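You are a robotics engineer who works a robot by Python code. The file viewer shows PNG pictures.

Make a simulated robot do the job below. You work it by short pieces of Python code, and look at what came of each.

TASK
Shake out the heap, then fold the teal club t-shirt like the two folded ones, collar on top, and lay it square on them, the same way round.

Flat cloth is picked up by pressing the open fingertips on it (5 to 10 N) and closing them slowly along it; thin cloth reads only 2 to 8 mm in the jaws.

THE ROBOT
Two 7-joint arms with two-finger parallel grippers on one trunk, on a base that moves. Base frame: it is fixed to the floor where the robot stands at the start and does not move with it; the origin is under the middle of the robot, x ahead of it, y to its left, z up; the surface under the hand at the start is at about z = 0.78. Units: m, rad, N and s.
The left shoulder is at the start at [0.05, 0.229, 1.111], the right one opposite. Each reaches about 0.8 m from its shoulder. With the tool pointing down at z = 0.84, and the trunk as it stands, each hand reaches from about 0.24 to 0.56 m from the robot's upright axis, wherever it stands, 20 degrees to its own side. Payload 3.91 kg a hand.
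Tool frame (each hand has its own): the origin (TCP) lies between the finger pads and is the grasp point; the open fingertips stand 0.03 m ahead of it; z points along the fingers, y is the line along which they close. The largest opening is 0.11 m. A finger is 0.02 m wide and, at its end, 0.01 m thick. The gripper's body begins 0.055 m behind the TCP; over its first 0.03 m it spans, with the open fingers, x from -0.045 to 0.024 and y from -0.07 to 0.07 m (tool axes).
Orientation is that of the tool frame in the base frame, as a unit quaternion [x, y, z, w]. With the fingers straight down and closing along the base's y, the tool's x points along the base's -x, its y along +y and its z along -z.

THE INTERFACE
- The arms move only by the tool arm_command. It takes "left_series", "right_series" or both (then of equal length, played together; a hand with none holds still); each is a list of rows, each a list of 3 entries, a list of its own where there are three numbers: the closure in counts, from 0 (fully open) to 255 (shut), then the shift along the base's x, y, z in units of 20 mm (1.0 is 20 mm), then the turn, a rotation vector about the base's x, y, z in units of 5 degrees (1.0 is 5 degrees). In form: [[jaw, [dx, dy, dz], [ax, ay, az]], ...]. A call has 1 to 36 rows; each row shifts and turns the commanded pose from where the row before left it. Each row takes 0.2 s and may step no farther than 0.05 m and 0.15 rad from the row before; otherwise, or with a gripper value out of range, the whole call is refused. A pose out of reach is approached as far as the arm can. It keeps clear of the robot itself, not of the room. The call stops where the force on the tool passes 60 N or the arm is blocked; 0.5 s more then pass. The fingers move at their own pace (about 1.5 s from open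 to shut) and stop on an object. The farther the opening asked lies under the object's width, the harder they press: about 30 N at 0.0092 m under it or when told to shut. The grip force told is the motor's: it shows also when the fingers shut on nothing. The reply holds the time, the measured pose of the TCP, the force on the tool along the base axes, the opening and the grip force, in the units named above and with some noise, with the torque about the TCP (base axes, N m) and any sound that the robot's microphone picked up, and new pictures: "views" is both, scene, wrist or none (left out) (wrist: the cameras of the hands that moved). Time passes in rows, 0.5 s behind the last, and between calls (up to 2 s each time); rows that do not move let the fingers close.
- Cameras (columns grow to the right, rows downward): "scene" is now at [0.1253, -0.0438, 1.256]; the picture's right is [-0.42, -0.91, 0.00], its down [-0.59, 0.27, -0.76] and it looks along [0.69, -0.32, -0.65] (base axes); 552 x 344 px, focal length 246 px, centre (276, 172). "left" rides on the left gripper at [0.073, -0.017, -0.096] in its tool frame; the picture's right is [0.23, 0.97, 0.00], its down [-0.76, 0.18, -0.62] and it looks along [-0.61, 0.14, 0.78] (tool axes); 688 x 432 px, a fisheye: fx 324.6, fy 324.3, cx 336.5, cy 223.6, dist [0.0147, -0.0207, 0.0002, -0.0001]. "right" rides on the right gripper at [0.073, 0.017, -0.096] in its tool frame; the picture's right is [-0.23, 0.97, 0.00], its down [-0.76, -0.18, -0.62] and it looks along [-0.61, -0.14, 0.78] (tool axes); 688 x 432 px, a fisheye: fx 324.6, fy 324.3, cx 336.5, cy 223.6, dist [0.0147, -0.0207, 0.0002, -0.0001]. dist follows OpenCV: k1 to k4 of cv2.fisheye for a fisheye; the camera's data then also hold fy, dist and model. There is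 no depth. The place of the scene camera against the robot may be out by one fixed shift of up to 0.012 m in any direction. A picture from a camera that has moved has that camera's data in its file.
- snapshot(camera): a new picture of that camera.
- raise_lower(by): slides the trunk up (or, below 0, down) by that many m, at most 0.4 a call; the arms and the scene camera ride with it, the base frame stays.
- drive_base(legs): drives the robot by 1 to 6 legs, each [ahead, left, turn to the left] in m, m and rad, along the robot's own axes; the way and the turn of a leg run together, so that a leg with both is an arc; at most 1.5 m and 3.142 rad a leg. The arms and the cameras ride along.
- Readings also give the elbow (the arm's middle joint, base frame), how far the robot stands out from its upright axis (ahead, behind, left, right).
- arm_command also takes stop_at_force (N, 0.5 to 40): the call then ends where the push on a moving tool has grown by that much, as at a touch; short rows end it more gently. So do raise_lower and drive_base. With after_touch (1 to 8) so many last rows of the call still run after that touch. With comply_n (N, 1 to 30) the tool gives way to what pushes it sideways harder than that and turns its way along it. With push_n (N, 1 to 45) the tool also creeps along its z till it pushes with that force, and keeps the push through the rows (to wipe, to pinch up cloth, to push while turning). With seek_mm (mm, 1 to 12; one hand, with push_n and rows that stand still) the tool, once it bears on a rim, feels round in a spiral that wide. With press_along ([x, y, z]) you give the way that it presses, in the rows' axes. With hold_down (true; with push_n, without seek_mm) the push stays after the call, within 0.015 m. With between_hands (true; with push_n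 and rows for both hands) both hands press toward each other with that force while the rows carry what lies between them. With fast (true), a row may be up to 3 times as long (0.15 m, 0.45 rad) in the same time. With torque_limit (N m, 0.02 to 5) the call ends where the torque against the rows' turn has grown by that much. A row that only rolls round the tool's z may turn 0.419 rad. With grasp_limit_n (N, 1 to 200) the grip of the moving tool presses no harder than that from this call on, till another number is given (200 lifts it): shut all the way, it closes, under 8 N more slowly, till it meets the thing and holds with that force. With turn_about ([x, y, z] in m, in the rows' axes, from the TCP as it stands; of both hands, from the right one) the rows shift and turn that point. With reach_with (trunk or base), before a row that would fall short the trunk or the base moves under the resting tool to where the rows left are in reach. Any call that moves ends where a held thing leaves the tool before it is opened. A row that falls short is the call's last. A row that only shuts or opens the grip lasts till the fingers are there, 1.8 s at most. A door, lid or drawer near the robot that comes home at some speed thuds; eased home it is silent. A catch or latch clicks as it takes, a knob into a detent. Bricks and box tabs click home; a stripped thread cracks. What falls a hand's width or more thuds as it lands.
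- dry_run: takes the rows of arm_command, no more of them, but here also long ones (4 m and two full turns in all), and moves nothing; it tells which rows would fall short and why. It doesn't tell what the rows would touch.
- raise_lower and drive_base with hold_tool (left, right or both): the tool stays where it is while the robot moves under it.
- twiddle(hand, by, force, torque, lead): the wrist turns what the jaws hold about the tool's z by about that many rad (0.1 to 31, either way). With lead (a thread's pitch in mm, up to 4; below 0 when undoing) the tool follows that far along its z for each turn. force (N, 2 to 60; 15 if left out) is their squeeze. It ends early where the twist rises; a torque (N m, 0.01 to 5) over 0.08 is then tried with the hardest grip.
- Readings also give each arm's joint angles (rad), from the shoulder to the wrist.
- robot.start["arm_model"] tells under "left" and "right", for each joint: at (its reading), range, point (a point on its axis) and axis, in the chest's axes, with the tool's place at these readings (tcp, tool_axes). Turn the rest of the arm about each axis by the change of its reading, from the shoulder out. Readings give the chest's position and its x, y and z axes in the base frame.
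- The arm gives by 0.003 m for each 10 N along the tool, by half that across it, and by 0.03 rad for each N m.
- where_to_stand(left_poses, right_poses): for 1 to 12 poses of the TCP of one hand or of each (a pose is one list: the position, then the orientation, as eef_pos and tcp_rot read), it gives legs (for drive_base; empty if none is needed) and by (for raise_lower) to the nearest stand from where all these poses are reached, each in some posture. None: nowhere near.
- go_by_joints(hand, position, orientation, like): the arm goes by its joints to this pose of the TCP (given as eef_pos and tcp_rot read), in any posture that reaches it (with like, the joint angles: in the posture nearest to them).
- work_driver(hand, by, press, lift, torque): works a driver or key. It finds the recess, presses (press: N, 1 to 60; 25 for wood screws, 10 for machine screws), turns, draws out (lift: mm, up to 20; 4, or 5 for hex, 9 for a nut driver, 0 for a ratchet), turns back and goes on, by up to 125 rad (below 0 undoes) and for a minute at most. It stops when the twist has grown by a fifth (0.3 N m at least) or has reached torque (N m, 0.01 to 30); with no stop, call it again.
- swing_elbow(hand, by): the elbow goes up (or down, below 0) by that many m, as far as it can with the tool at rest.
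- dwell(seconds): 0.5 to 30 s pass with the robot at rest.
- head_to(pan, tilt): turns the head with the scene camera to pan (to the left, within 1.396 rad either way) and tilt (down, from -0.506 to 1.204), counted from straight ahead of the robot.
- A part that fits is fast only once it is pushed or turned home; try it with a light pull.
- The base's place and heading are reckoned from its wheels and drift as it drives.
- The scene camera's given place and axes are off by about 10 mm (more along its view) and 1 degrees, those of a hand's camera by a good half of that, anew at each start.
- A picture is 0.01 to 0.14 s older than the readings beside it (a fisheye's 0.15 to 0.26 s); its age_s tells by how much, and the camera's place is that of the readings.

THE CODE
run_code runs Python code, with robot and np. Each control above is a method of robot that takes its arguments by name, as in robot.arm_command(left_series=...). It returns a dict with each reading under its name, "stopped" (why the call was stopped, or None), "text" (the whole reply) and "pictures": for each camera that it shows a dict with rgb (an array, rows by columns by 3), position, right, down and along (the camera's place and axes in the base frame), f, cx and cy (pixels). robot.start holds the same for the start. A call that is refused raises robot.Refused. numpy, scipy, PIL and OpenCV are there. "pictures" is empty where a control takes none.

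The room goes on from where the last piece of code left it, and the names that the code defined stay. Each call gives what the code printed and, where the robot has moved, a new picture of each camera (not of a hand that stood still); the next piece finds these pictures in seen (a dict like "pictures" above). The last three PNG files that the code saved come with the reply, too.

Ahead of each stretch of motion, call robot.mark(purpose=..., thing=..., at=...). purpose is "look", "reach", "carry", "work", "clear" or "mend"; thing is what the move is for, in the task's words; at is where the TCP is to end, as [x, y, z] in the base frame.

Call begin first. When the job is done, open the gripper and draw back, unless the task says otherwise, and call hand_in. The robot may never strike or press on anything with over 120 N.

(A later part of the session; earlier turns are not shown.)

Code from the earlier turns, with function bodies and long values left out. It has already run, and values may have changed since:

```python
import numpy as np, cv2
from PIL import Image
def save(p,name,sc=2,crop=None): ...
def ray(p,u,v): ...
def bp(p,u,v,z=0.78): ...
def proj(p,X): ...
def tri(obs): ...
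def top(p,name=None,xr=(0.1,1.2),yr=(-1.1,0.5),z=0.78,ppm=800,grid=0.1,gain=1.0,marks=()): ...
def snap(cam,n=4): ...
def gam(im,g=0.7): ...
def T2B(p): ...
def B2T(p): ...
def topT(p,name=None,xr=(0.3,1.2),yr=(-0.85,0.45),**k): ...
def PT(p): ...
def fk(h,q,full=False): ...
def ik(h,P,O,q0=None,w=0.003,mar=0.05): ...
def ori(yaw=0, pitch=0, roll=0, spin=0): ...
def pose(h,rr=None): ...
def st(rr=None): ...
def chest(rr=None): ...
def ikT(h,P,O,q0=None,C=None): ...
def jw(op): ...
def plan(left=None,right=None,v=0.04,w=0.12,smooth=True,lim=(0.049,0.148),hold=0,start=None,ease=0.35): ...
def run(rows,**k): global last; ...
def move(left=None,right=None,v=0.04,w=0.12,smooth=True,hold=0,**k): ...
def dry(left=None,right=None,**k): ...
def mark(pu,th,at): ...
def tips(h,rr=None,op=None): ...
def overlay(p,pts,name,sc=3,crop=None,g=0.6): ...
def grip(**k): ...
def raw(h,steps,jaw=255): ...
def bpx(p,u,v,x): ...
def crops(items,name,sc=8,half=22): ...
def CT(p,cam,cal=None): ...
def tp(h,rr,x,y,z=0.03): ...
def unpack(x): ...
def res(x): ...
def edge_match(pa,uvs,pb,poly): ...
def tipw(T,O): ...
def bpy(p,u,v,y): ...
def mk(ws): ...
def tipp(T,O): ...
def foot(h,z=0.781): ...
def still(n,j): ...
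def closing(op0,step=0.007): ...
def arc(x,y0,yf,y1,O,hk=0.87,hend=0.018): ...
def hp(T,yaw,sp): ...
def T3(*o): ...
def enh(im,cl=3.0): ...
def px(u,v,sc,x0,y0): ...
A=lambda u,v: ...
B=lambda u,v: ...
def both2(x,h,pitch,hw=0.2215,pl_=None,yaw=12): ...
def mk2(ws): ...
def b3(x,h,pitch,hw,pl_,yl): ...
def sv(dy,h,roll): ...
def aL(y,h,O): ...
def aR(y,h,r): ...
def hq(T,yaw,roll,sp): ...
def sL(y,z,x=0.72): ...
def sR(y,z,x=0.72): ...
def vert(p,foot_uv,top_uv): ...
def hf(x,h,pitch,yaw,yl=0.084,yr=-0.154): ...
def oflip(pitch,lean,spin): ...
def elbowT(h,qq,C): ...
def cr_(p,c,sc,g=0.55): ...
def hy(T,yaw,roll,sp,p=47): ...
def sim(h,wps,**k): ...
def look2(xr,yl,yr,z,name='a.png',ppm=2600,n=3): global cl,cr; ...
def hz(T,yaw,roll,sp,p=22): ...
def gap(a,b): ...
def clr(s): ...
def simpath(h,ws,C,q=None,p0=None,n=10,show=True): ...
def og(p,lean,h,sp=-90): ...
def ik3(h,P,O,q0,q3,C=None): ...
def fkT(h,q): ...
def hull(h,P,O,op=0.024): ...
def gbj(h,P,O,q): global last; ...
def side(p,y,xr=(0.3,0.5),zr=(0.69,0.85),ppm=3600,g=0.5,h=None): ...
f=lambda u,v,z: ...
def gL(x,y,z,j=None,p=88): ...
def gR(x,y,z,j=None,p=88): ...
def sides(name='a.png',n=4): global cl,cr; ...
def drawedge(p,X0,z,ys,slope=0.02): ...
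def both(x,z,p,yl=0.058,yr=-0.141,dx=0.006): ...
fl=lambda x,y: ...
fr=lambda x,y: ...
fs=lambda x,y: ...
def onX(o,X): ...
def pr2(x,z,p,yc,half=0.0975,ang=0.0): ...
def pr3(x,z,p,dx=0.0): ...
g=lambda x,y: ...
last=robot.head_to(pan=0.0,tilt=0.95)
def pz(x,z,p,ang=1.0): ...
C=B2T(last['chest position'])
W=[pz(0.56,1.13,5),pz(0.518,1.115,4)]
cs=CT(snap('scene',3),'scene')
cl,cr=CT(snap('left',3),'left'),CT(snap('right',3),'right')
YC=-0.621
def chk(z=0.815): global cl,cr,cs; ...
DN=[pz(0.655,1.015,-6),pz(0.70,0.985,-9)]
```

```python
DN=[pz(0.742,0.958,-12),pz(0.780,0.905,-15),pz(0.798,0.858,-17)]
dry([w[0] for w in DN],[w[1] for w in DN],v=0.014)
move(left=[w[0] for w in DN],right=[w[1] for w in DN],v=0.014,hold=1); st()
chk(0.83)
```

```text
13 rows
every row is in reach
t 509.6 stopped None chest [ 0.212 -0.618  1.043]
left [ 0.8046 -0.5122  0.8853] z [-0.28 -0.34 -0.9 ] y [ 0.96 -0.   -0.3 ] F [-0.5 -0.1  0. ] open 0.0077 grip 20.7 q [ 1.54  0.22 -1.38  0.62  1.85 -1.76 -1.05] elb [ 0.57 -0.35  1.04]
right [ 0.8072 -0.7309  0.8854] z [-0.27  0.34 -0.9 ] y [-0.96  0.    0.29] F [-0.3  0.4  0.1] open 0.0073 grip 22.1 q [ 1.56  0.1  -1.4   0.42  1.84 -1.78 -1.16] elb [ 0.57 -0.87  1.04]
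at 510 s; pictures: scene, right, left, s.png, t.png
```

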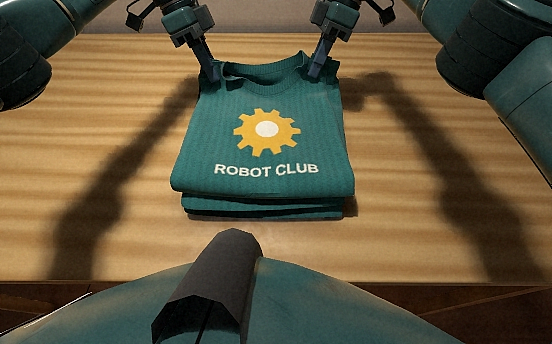

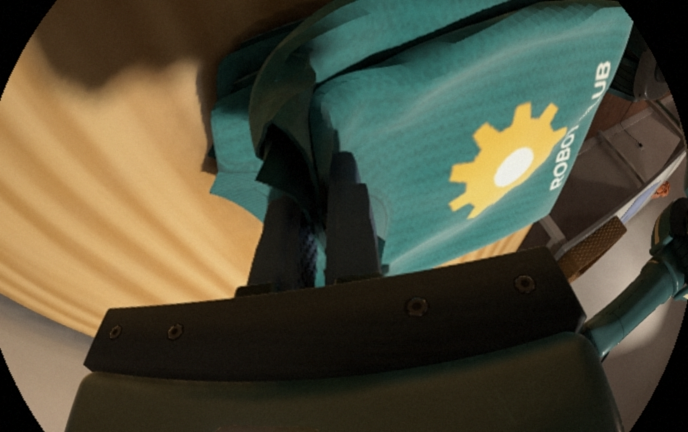

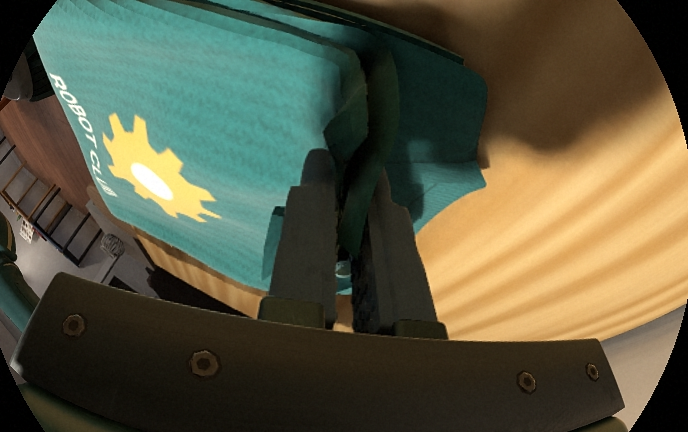

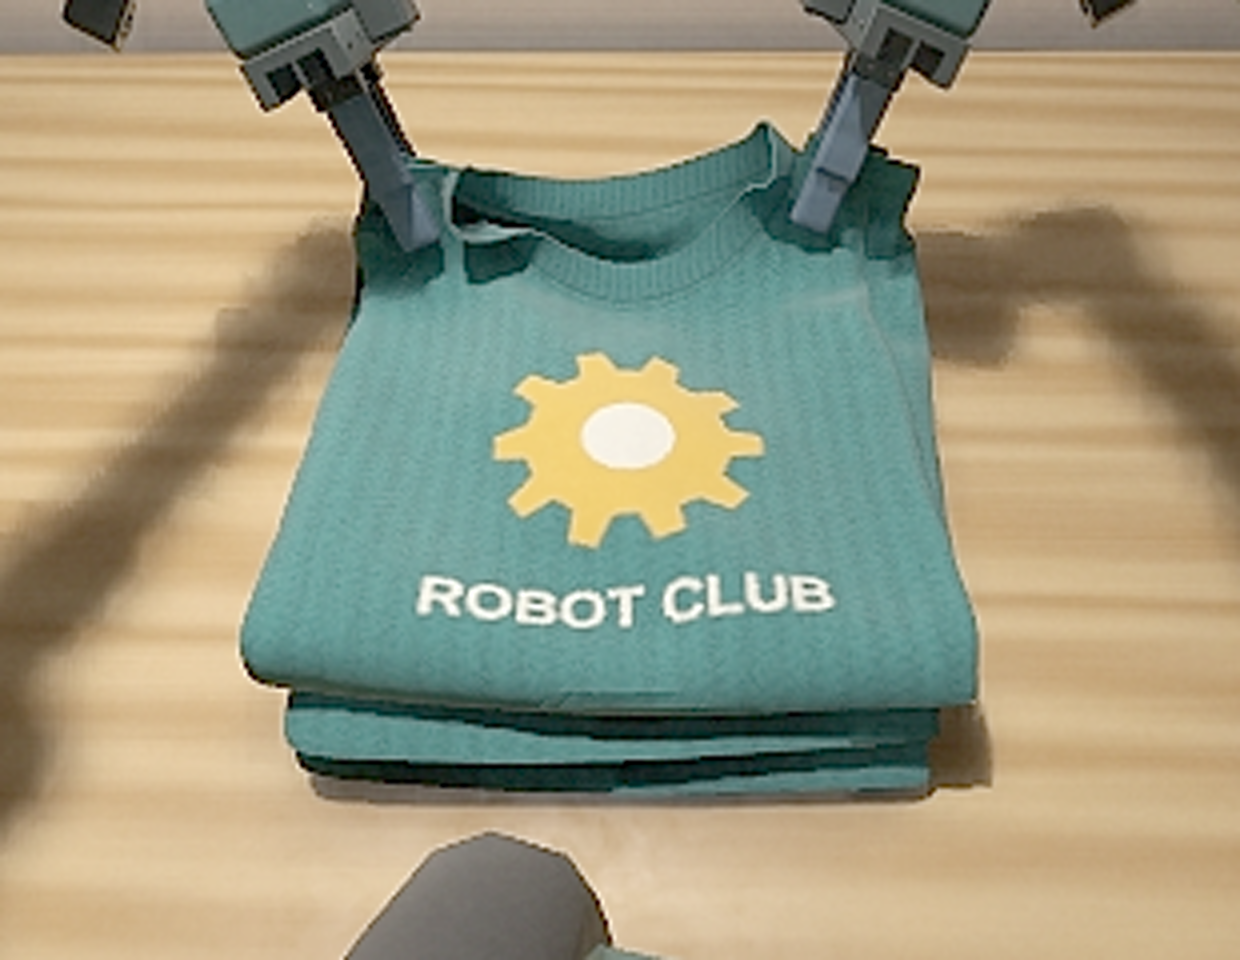

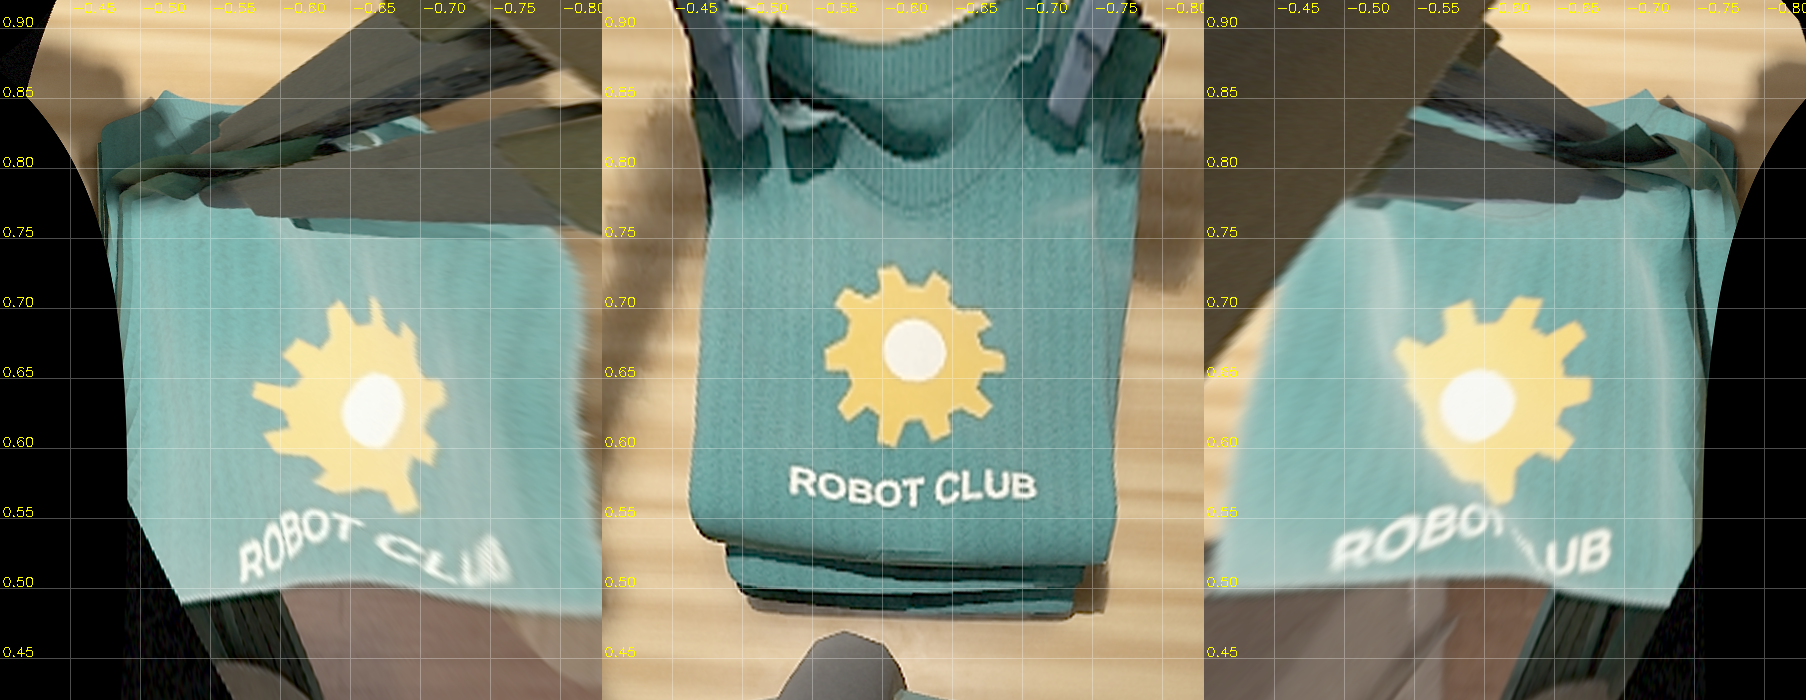

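```python
w=pz(0.802,0.841,-17)
dry([w[0]],[w[1]],v=0.01)
move(left=[w[0]],right=[w[1]],v=0.01)
mark('clear','folded teal club t-shirt',[0.86,-0.5,0.93])
grip(left=jw(0.028),right=jw(0.028)); st()
cs=CT(snap('scene',8),'scene'); save(gam(cs['rgb'],0.55),'s.png',5,crop=(140,10,400,235))
cl,cr=CT(snap('left',5),'left'),CT(snap('right',5),'right')
a=np.rot90(cr_(cl,(200,0,520,320),3,0.45),2); b=np.rot90(cr_(cr,(170,0,490,320),3,0.48),2)
Image.fromarray(np.hstack([a,b]).copy()).save('a.png')
```

```text
2 rows
every row is in reach
t 513.1 stopped None chest [ 0.212 -0.618  1.044]
left [ 0.8089 -0.5125  0.8718] z [-0.28 -0.34 -0.9 ] y [ 0.95 -0.   -0.3 ] F [ 0.  -0.1 -0.2] open 0.0282 grip 0.0 q [ 1.52  0.19 -1.38  0.55  1.83 -1.75 -1.09] elb [ 0.58 -0.36  1.03]
right [ 0.8118 -0.7293  0.8681] z [-0.28  0.34 -0.9 ] y [-0.95  0.    0.3 ] F [-0.1  0.3  0. ] open 0.0284 grip 0.0 q [ 1.56 -0.06 -1.42  0.1   1.81 -1.8  -1.33] elb [ 0.57 -0.82  1.04]
at 513 s; pictures: scene, right, left, s.png, a.png
```

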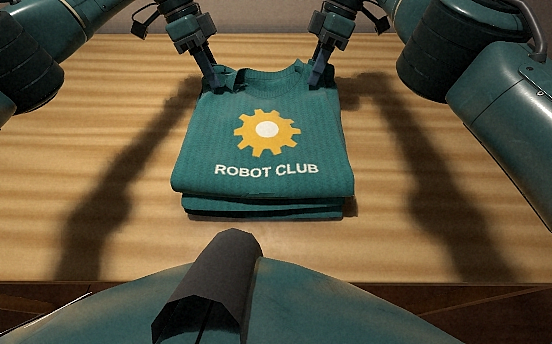

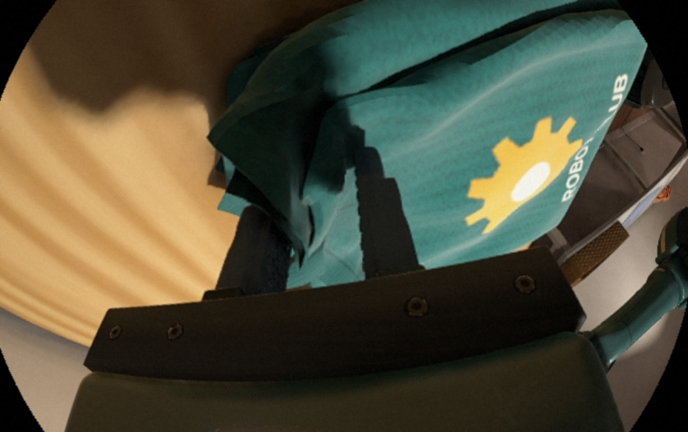

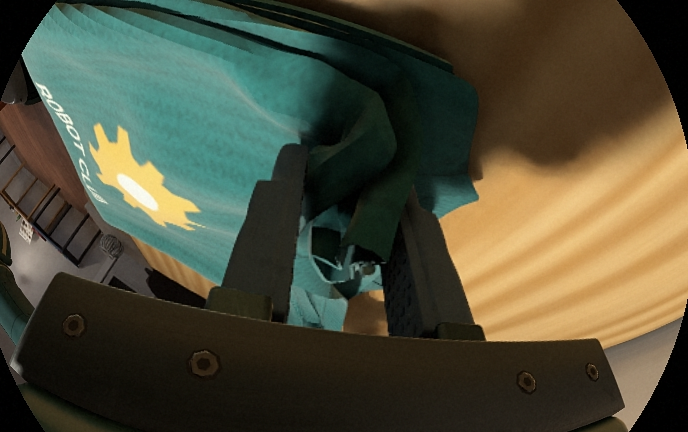

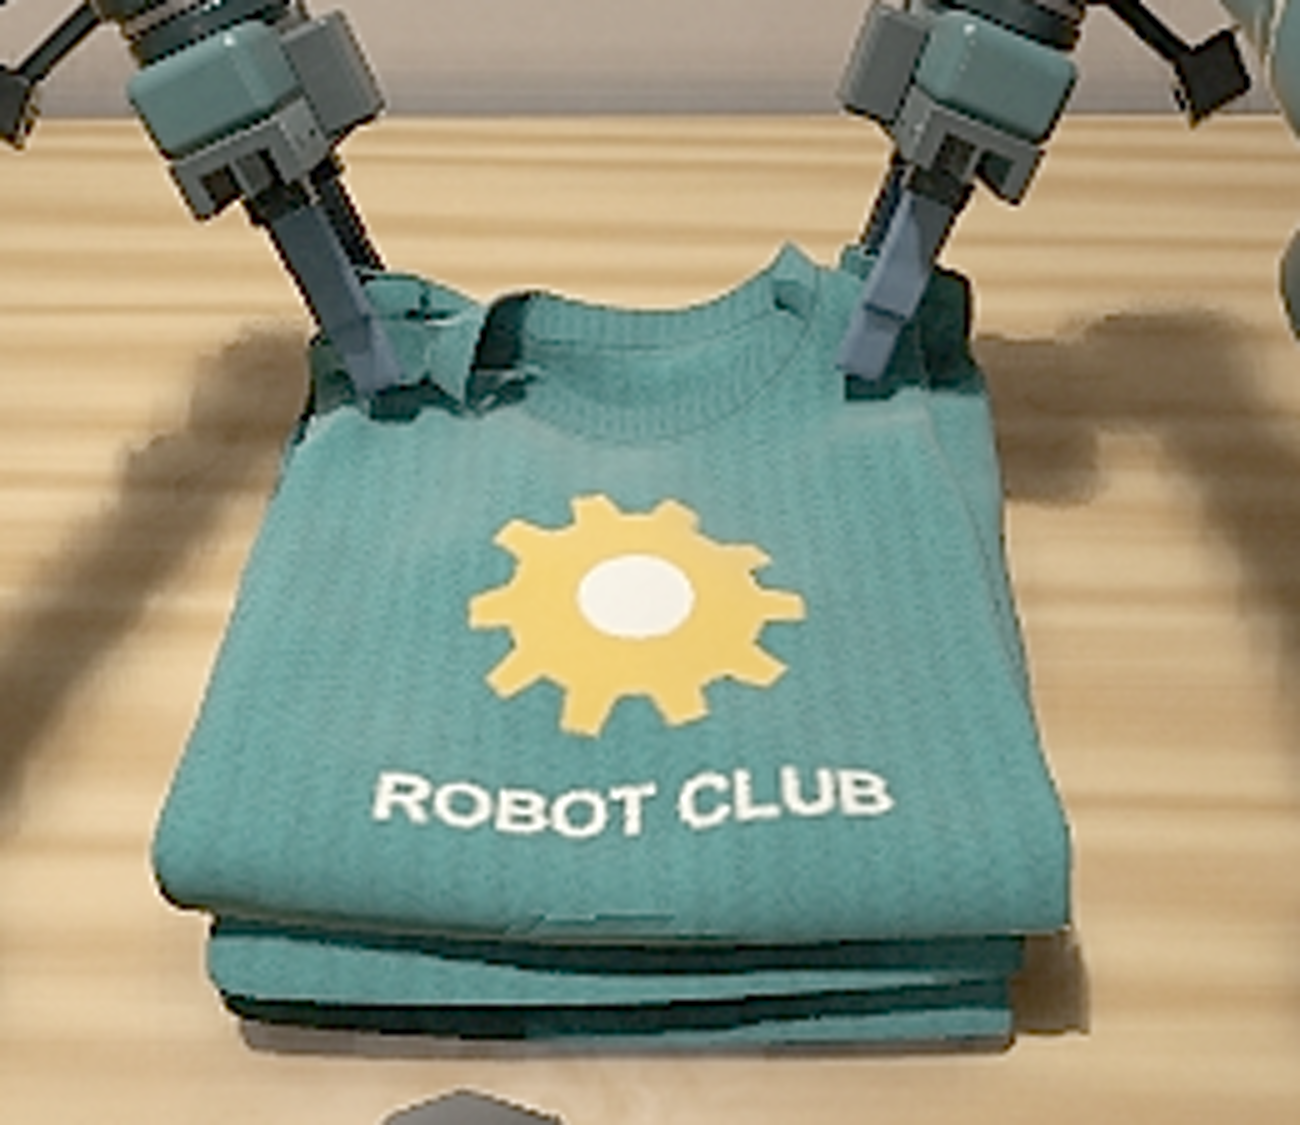

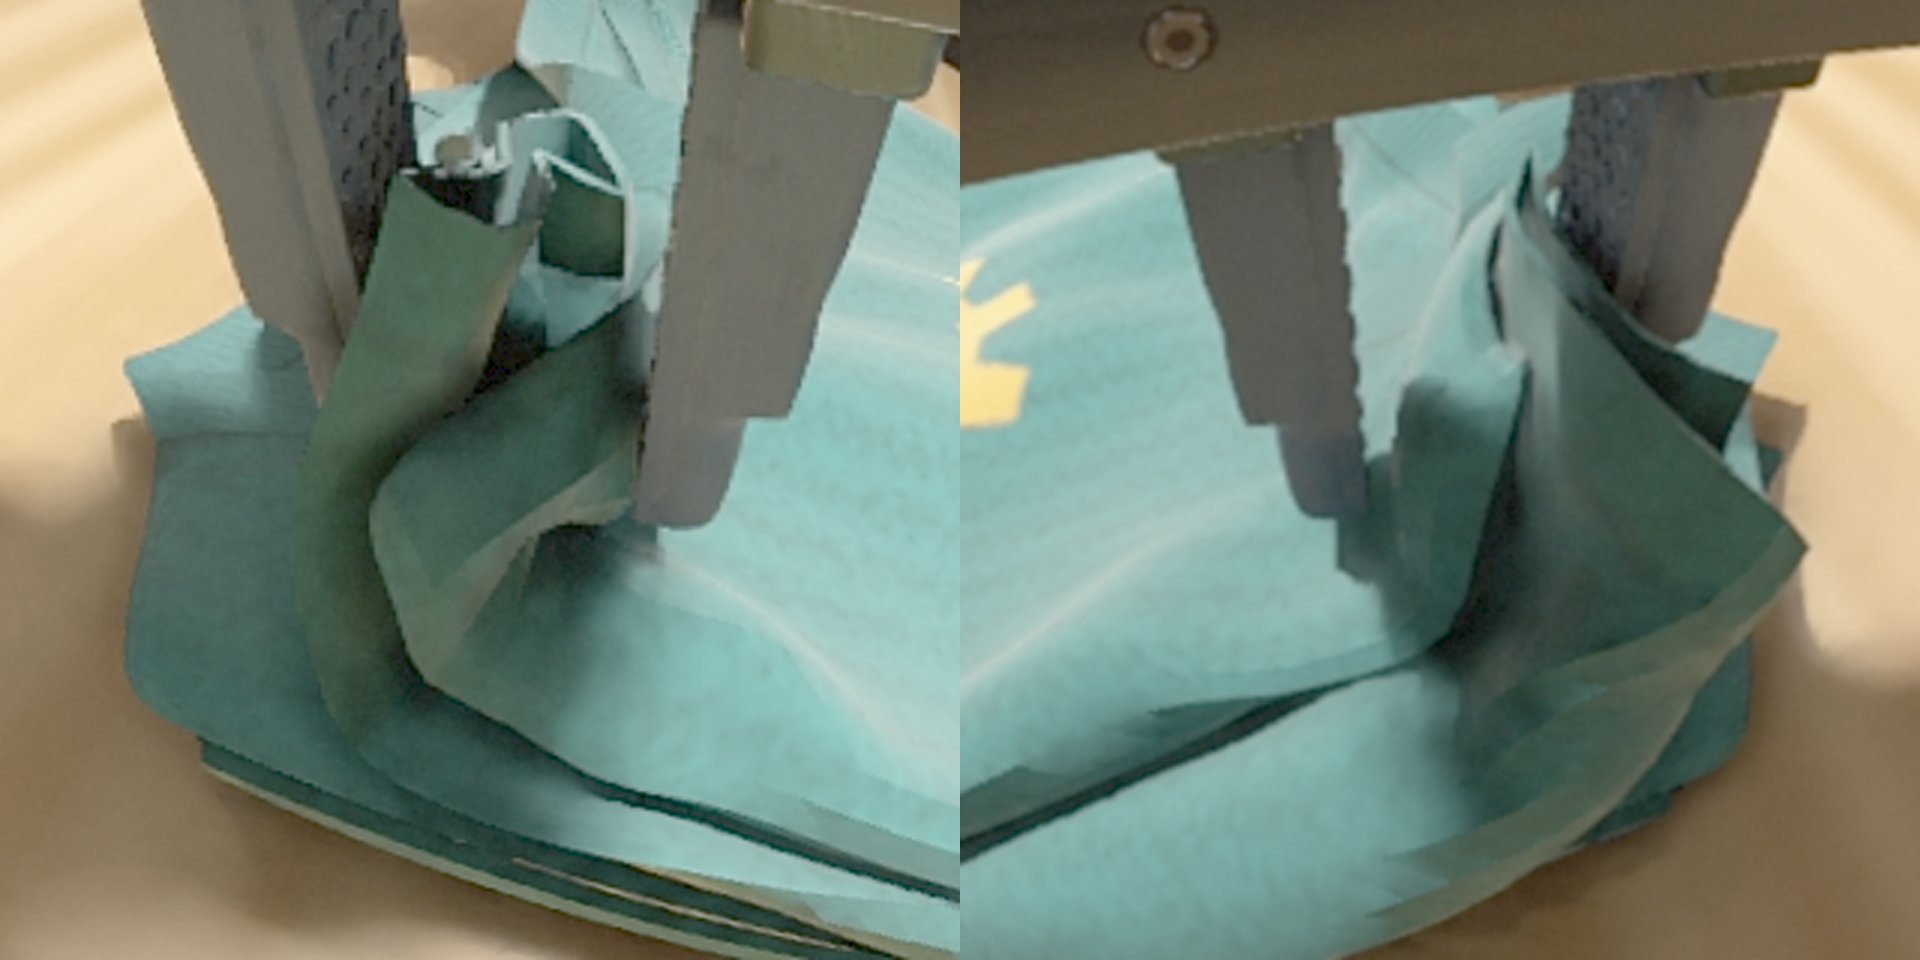

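```python
def br(x,z,p,yl,yr): return gL(x,yl,z,p=p),gR(x,yr,z,p=p)
W=[br(0.815,0.838,-9,-0.531,-0.718),br(0.85,0.836,3,-0.536,-0.716),br(0.888,0.838,14,-0.536,-0.716),br(0.90,0.885,20,-0.52,-0.73)]
C=B2T(last['chest position'])
for i,h in enumerate(('left','right')): simpath(h,[w[i] for w in W],C)
dry([w[0] for w in W],[w[1] for w in W],v=0.012)
```

```text
left [ 0.82 -0.52  0.87] [ 1.51  0.21 -1.39  0.67  1.79 -1.61 -1.08] [ 0.57 -0.34  1.03] err 0.000 jump 0.07
    left [ 0.85 -0.53  0.86] [ 1.51  0.24 -1.4   0.75  1.7  -1.42 -1.09] [ 0.57 -0.33  1.03] err 0.000 jump 0.02
    left [ 0.88 -0.53  0.87] [ 1.5   0.25 -1.41  0.77  1.62 -1.25 -1.13] [ 0.57 -0.33  1.03] err 0.000 jump 0.02
    left [ 0.89 -0.51  0.91] [ 1.56  0.32 -1.4   0.86  1.6  -1.22 -1.12] [ 0.56 -0.31  1.04] err 0.000 jump 0.01
    right [ 0.82 -0.73  0.87] [ 1.56 -0.05 -1.41  0.08  1.78 -1.73 -1.39] [ 0.57 -0.81  1.04] err 0.018 jump 0.02
    right [ 0.85 -0.73  0.86] [ 1.56 -0.05 -1.39  0.08  1.73 -1.56 -1.46] [ 0.57 -0.81  1.04] err 0.024 jump 0.02
    right [ 0.88 -0.73  0.87] [ 1.56 -0.05 -1.36  0.08  1.69 -1.38 -1.52] [ 0.57 -0.81  1.04] err 0.025 jump 0.02
    right [ 0.89 -0.74  0.91] [ 1.63 -0.03 -1.31  0.08  1.65 -1.38 -1.56] [ 0.57 -0.82  1.07] err 0.032 jump 0.01
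11 rows
every row is in reach
at 513 s; pictures: scene
```

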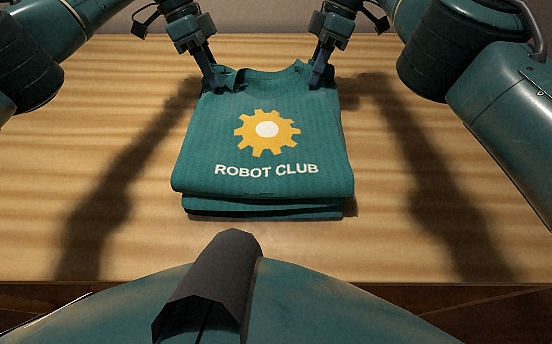

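```python
mark('work','folded teal club t-shirt (smooth the shoulders)',W[2][0][0])
move(left=[w[0] for w in W],right=[w[1] for w in W],v=0.012,hold=1); st()
cs=CT(snap('scene',8),'scene'); save(gam(cs['rgb'],0.55),'s.png',5,crop=(140,10,400,235))
cl,cr=CT(snap('left',5),'left'),CT(snap('right',5),'right')
a=np.rot90(cr_(cl,(60,0,460,320),2.4,0.45),2); b=np.rot90(cr_(cr,(230,0,630,320),2.4,0.48),2)
Image.fromarray(np.hstack([a,b]).copy()).save('a.png')
```

```text
t 516.2 stopped None chest [ 0.212 -0.618  1.045]
left [ 0.8905 -0.5086  0.9077] z [ 0.32 -0.35 -0.88] y [ 0.94 -0.    0.34] F [-0.5 -0.2 -0.3] open 0.0282 grip 0.0 q [ 1.54  0.37 -1.38  0.9   1.58 -1.22 -1.1 ] elb [ 0.57 -0.3   1.04]
right [ 0.8912 -0.7396  0.9123] z [ 0.32  0.34 -0.89] y [-0.94 -0.   -0.34] F [-0.1  0.1 -0.4] open 0.0284 grip 0.0 q [ 1.57  0.29 -1.4   0.8   1.61 -1.24 -1.18] elb [ 0.56 -0.92  1.05]
at 516 s; pictures: scene, right, left, s.png, a.png
```

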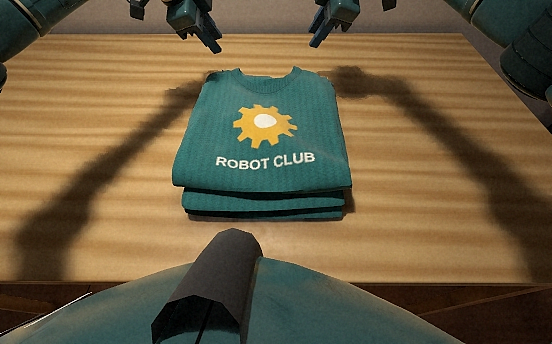

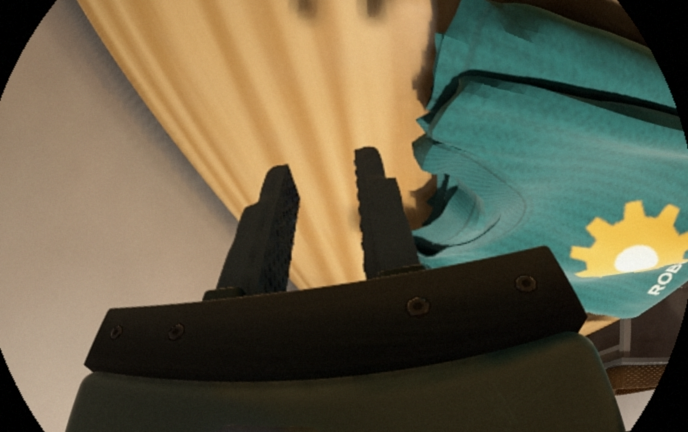

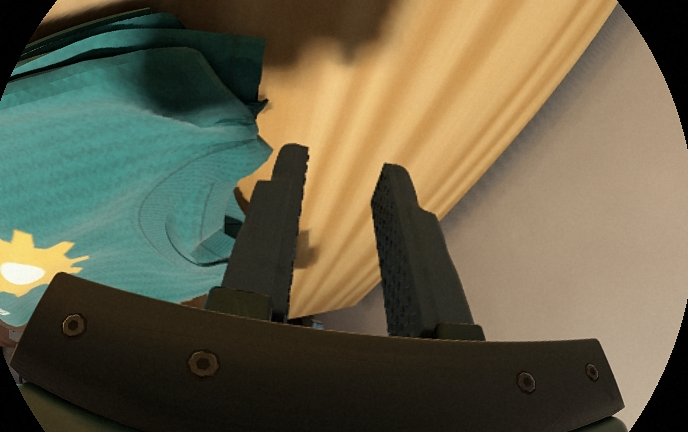

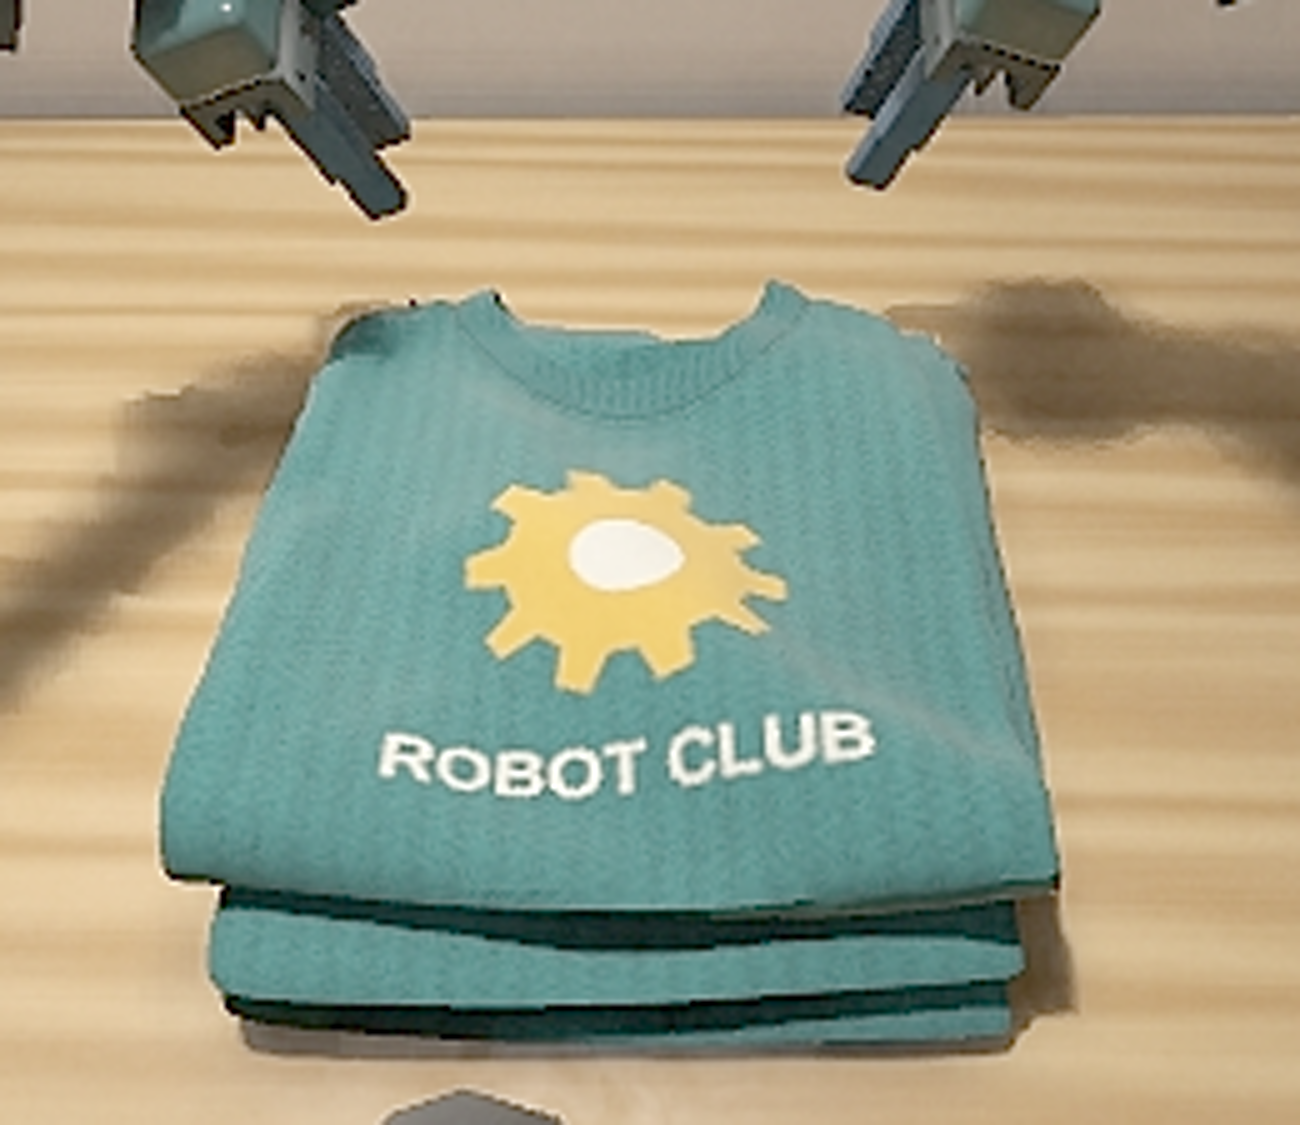

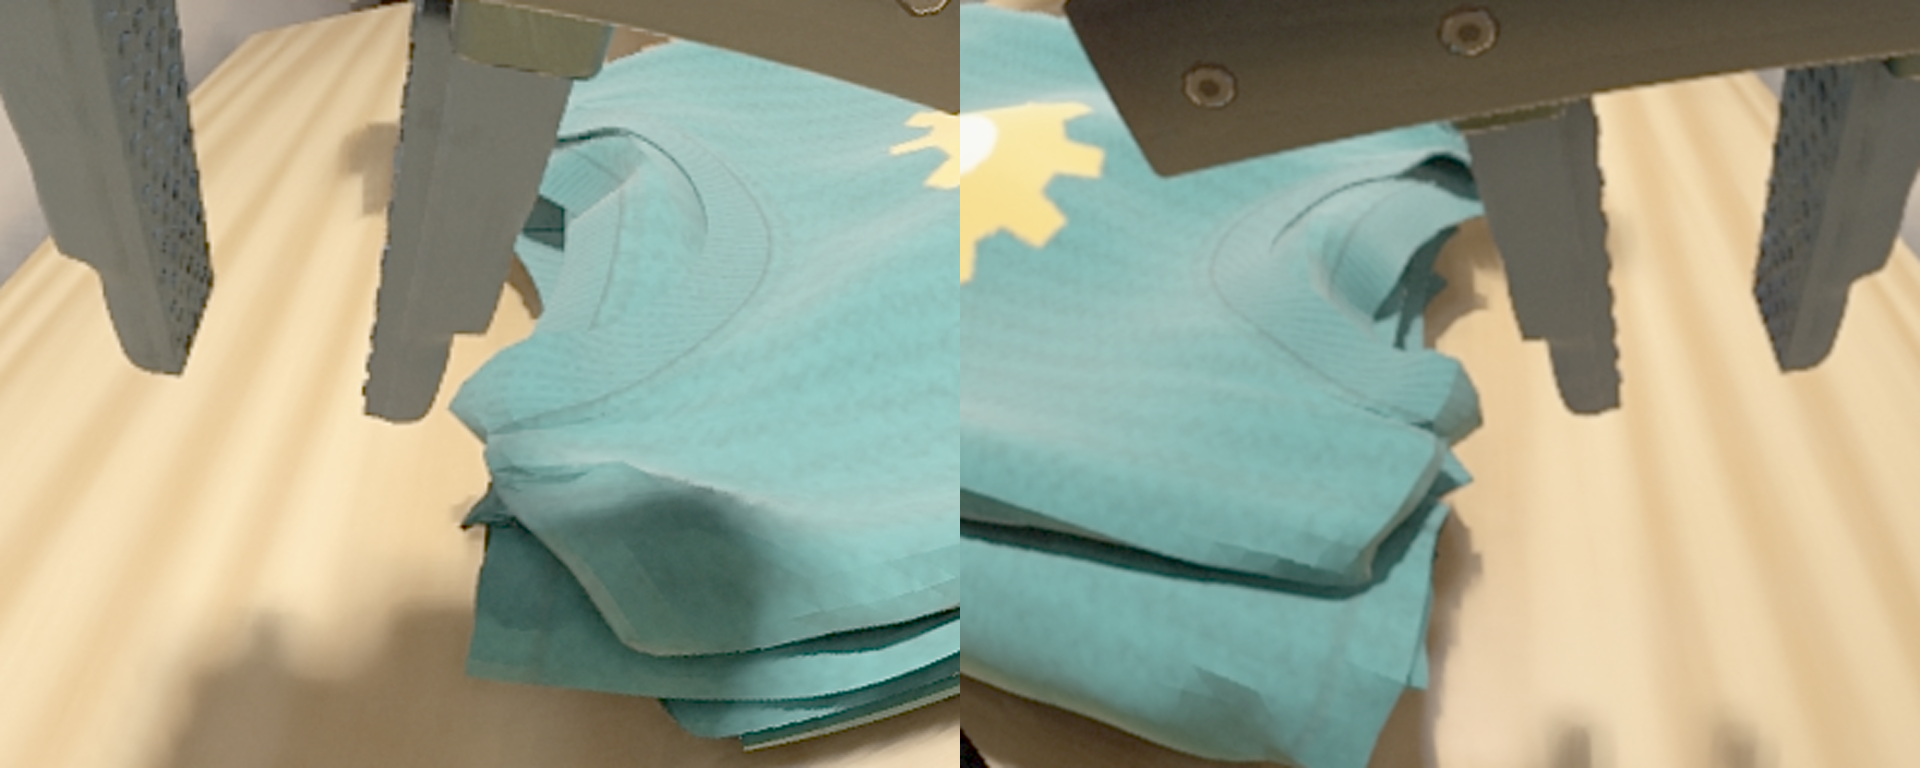

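```python
def ho(x,y,z,p,lean,h): O=og(p,lean,h); return (tipp([x,y,z],O),O)
wl=[ho(0.83,-0.47,0.97,14,12,'left')+(jw(0.06),),ho(0.70,-0.43,1.01,5,2,'left')]
wr=[ho(0.83,-0.77,0.97,14,12,'right')+(jw(0.06),),ho(0.70,-0.81,1.01,5,2,'right')]
mark('clear','folded teal club t-shirt',wl[-1][0])
dry(wl,wr,v=0.035); move(left=wl,right=wr,v=0.035,hold=1); st()
cs=CT(snap('scene',10),'scene'); cl,cr=CT(snap('left',6),'left'),CT(snap('right',6),'right')
Image.fromarray(np.hstack([top(dict(c,rgb=gam(c['rgb'],0.55)),None,xr=(0.45,0.93),yr=(-0.83,-0.41),z=0.825,ppm=1500,grid=0.05) for c in (cl,cs,cr)])).save('t.png')
Image.fromarray(np.rot90(cr_(cl,(130,0,560,300),3,0.5),2).copy()).save('a.png'); Image.fromarray(np.rot90(cr_(cr,(110,0,540,300),3,0.55),2).copy()).save('b.png')
print(cl['position'],cr['position'])
```

```text
8 rows
every row is in reach
t 518.5 stopped None chest [ 0.212 -0.618  1.043]
left [ 0.6973 -0.4296  1.0399] z [ 0.09 -0.03 -1.  ] y [1.   0.01 0.09] F [ 0.1 -0.2 -0.2] open 0.0601 grip 0.0 q [ 1.9   0.73 -1.44  1.6   1.78 -1.82 -0.63] elb [ 0.5  -0.2   1.12]
right [ 0.6972 -0.8117  1.0391] z [ 0.1   0.04 -0.99] y [-1.  -0.  -0.1] F [ 0.1 -0.2  0.1] open 0.0605 grip 0.0 q [ 1.89  0.67 -1.43  1.56  1.77 -1.82 -0.67] elb [ 0.49 -1.03  1.13]
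[ 0.67243168 -0.36442256  1.11542157] [ 0.66674138 -0.88533155  1.12899135]
at 518 s; pictures: scene, right, left, t.png, a.png, b.png
```

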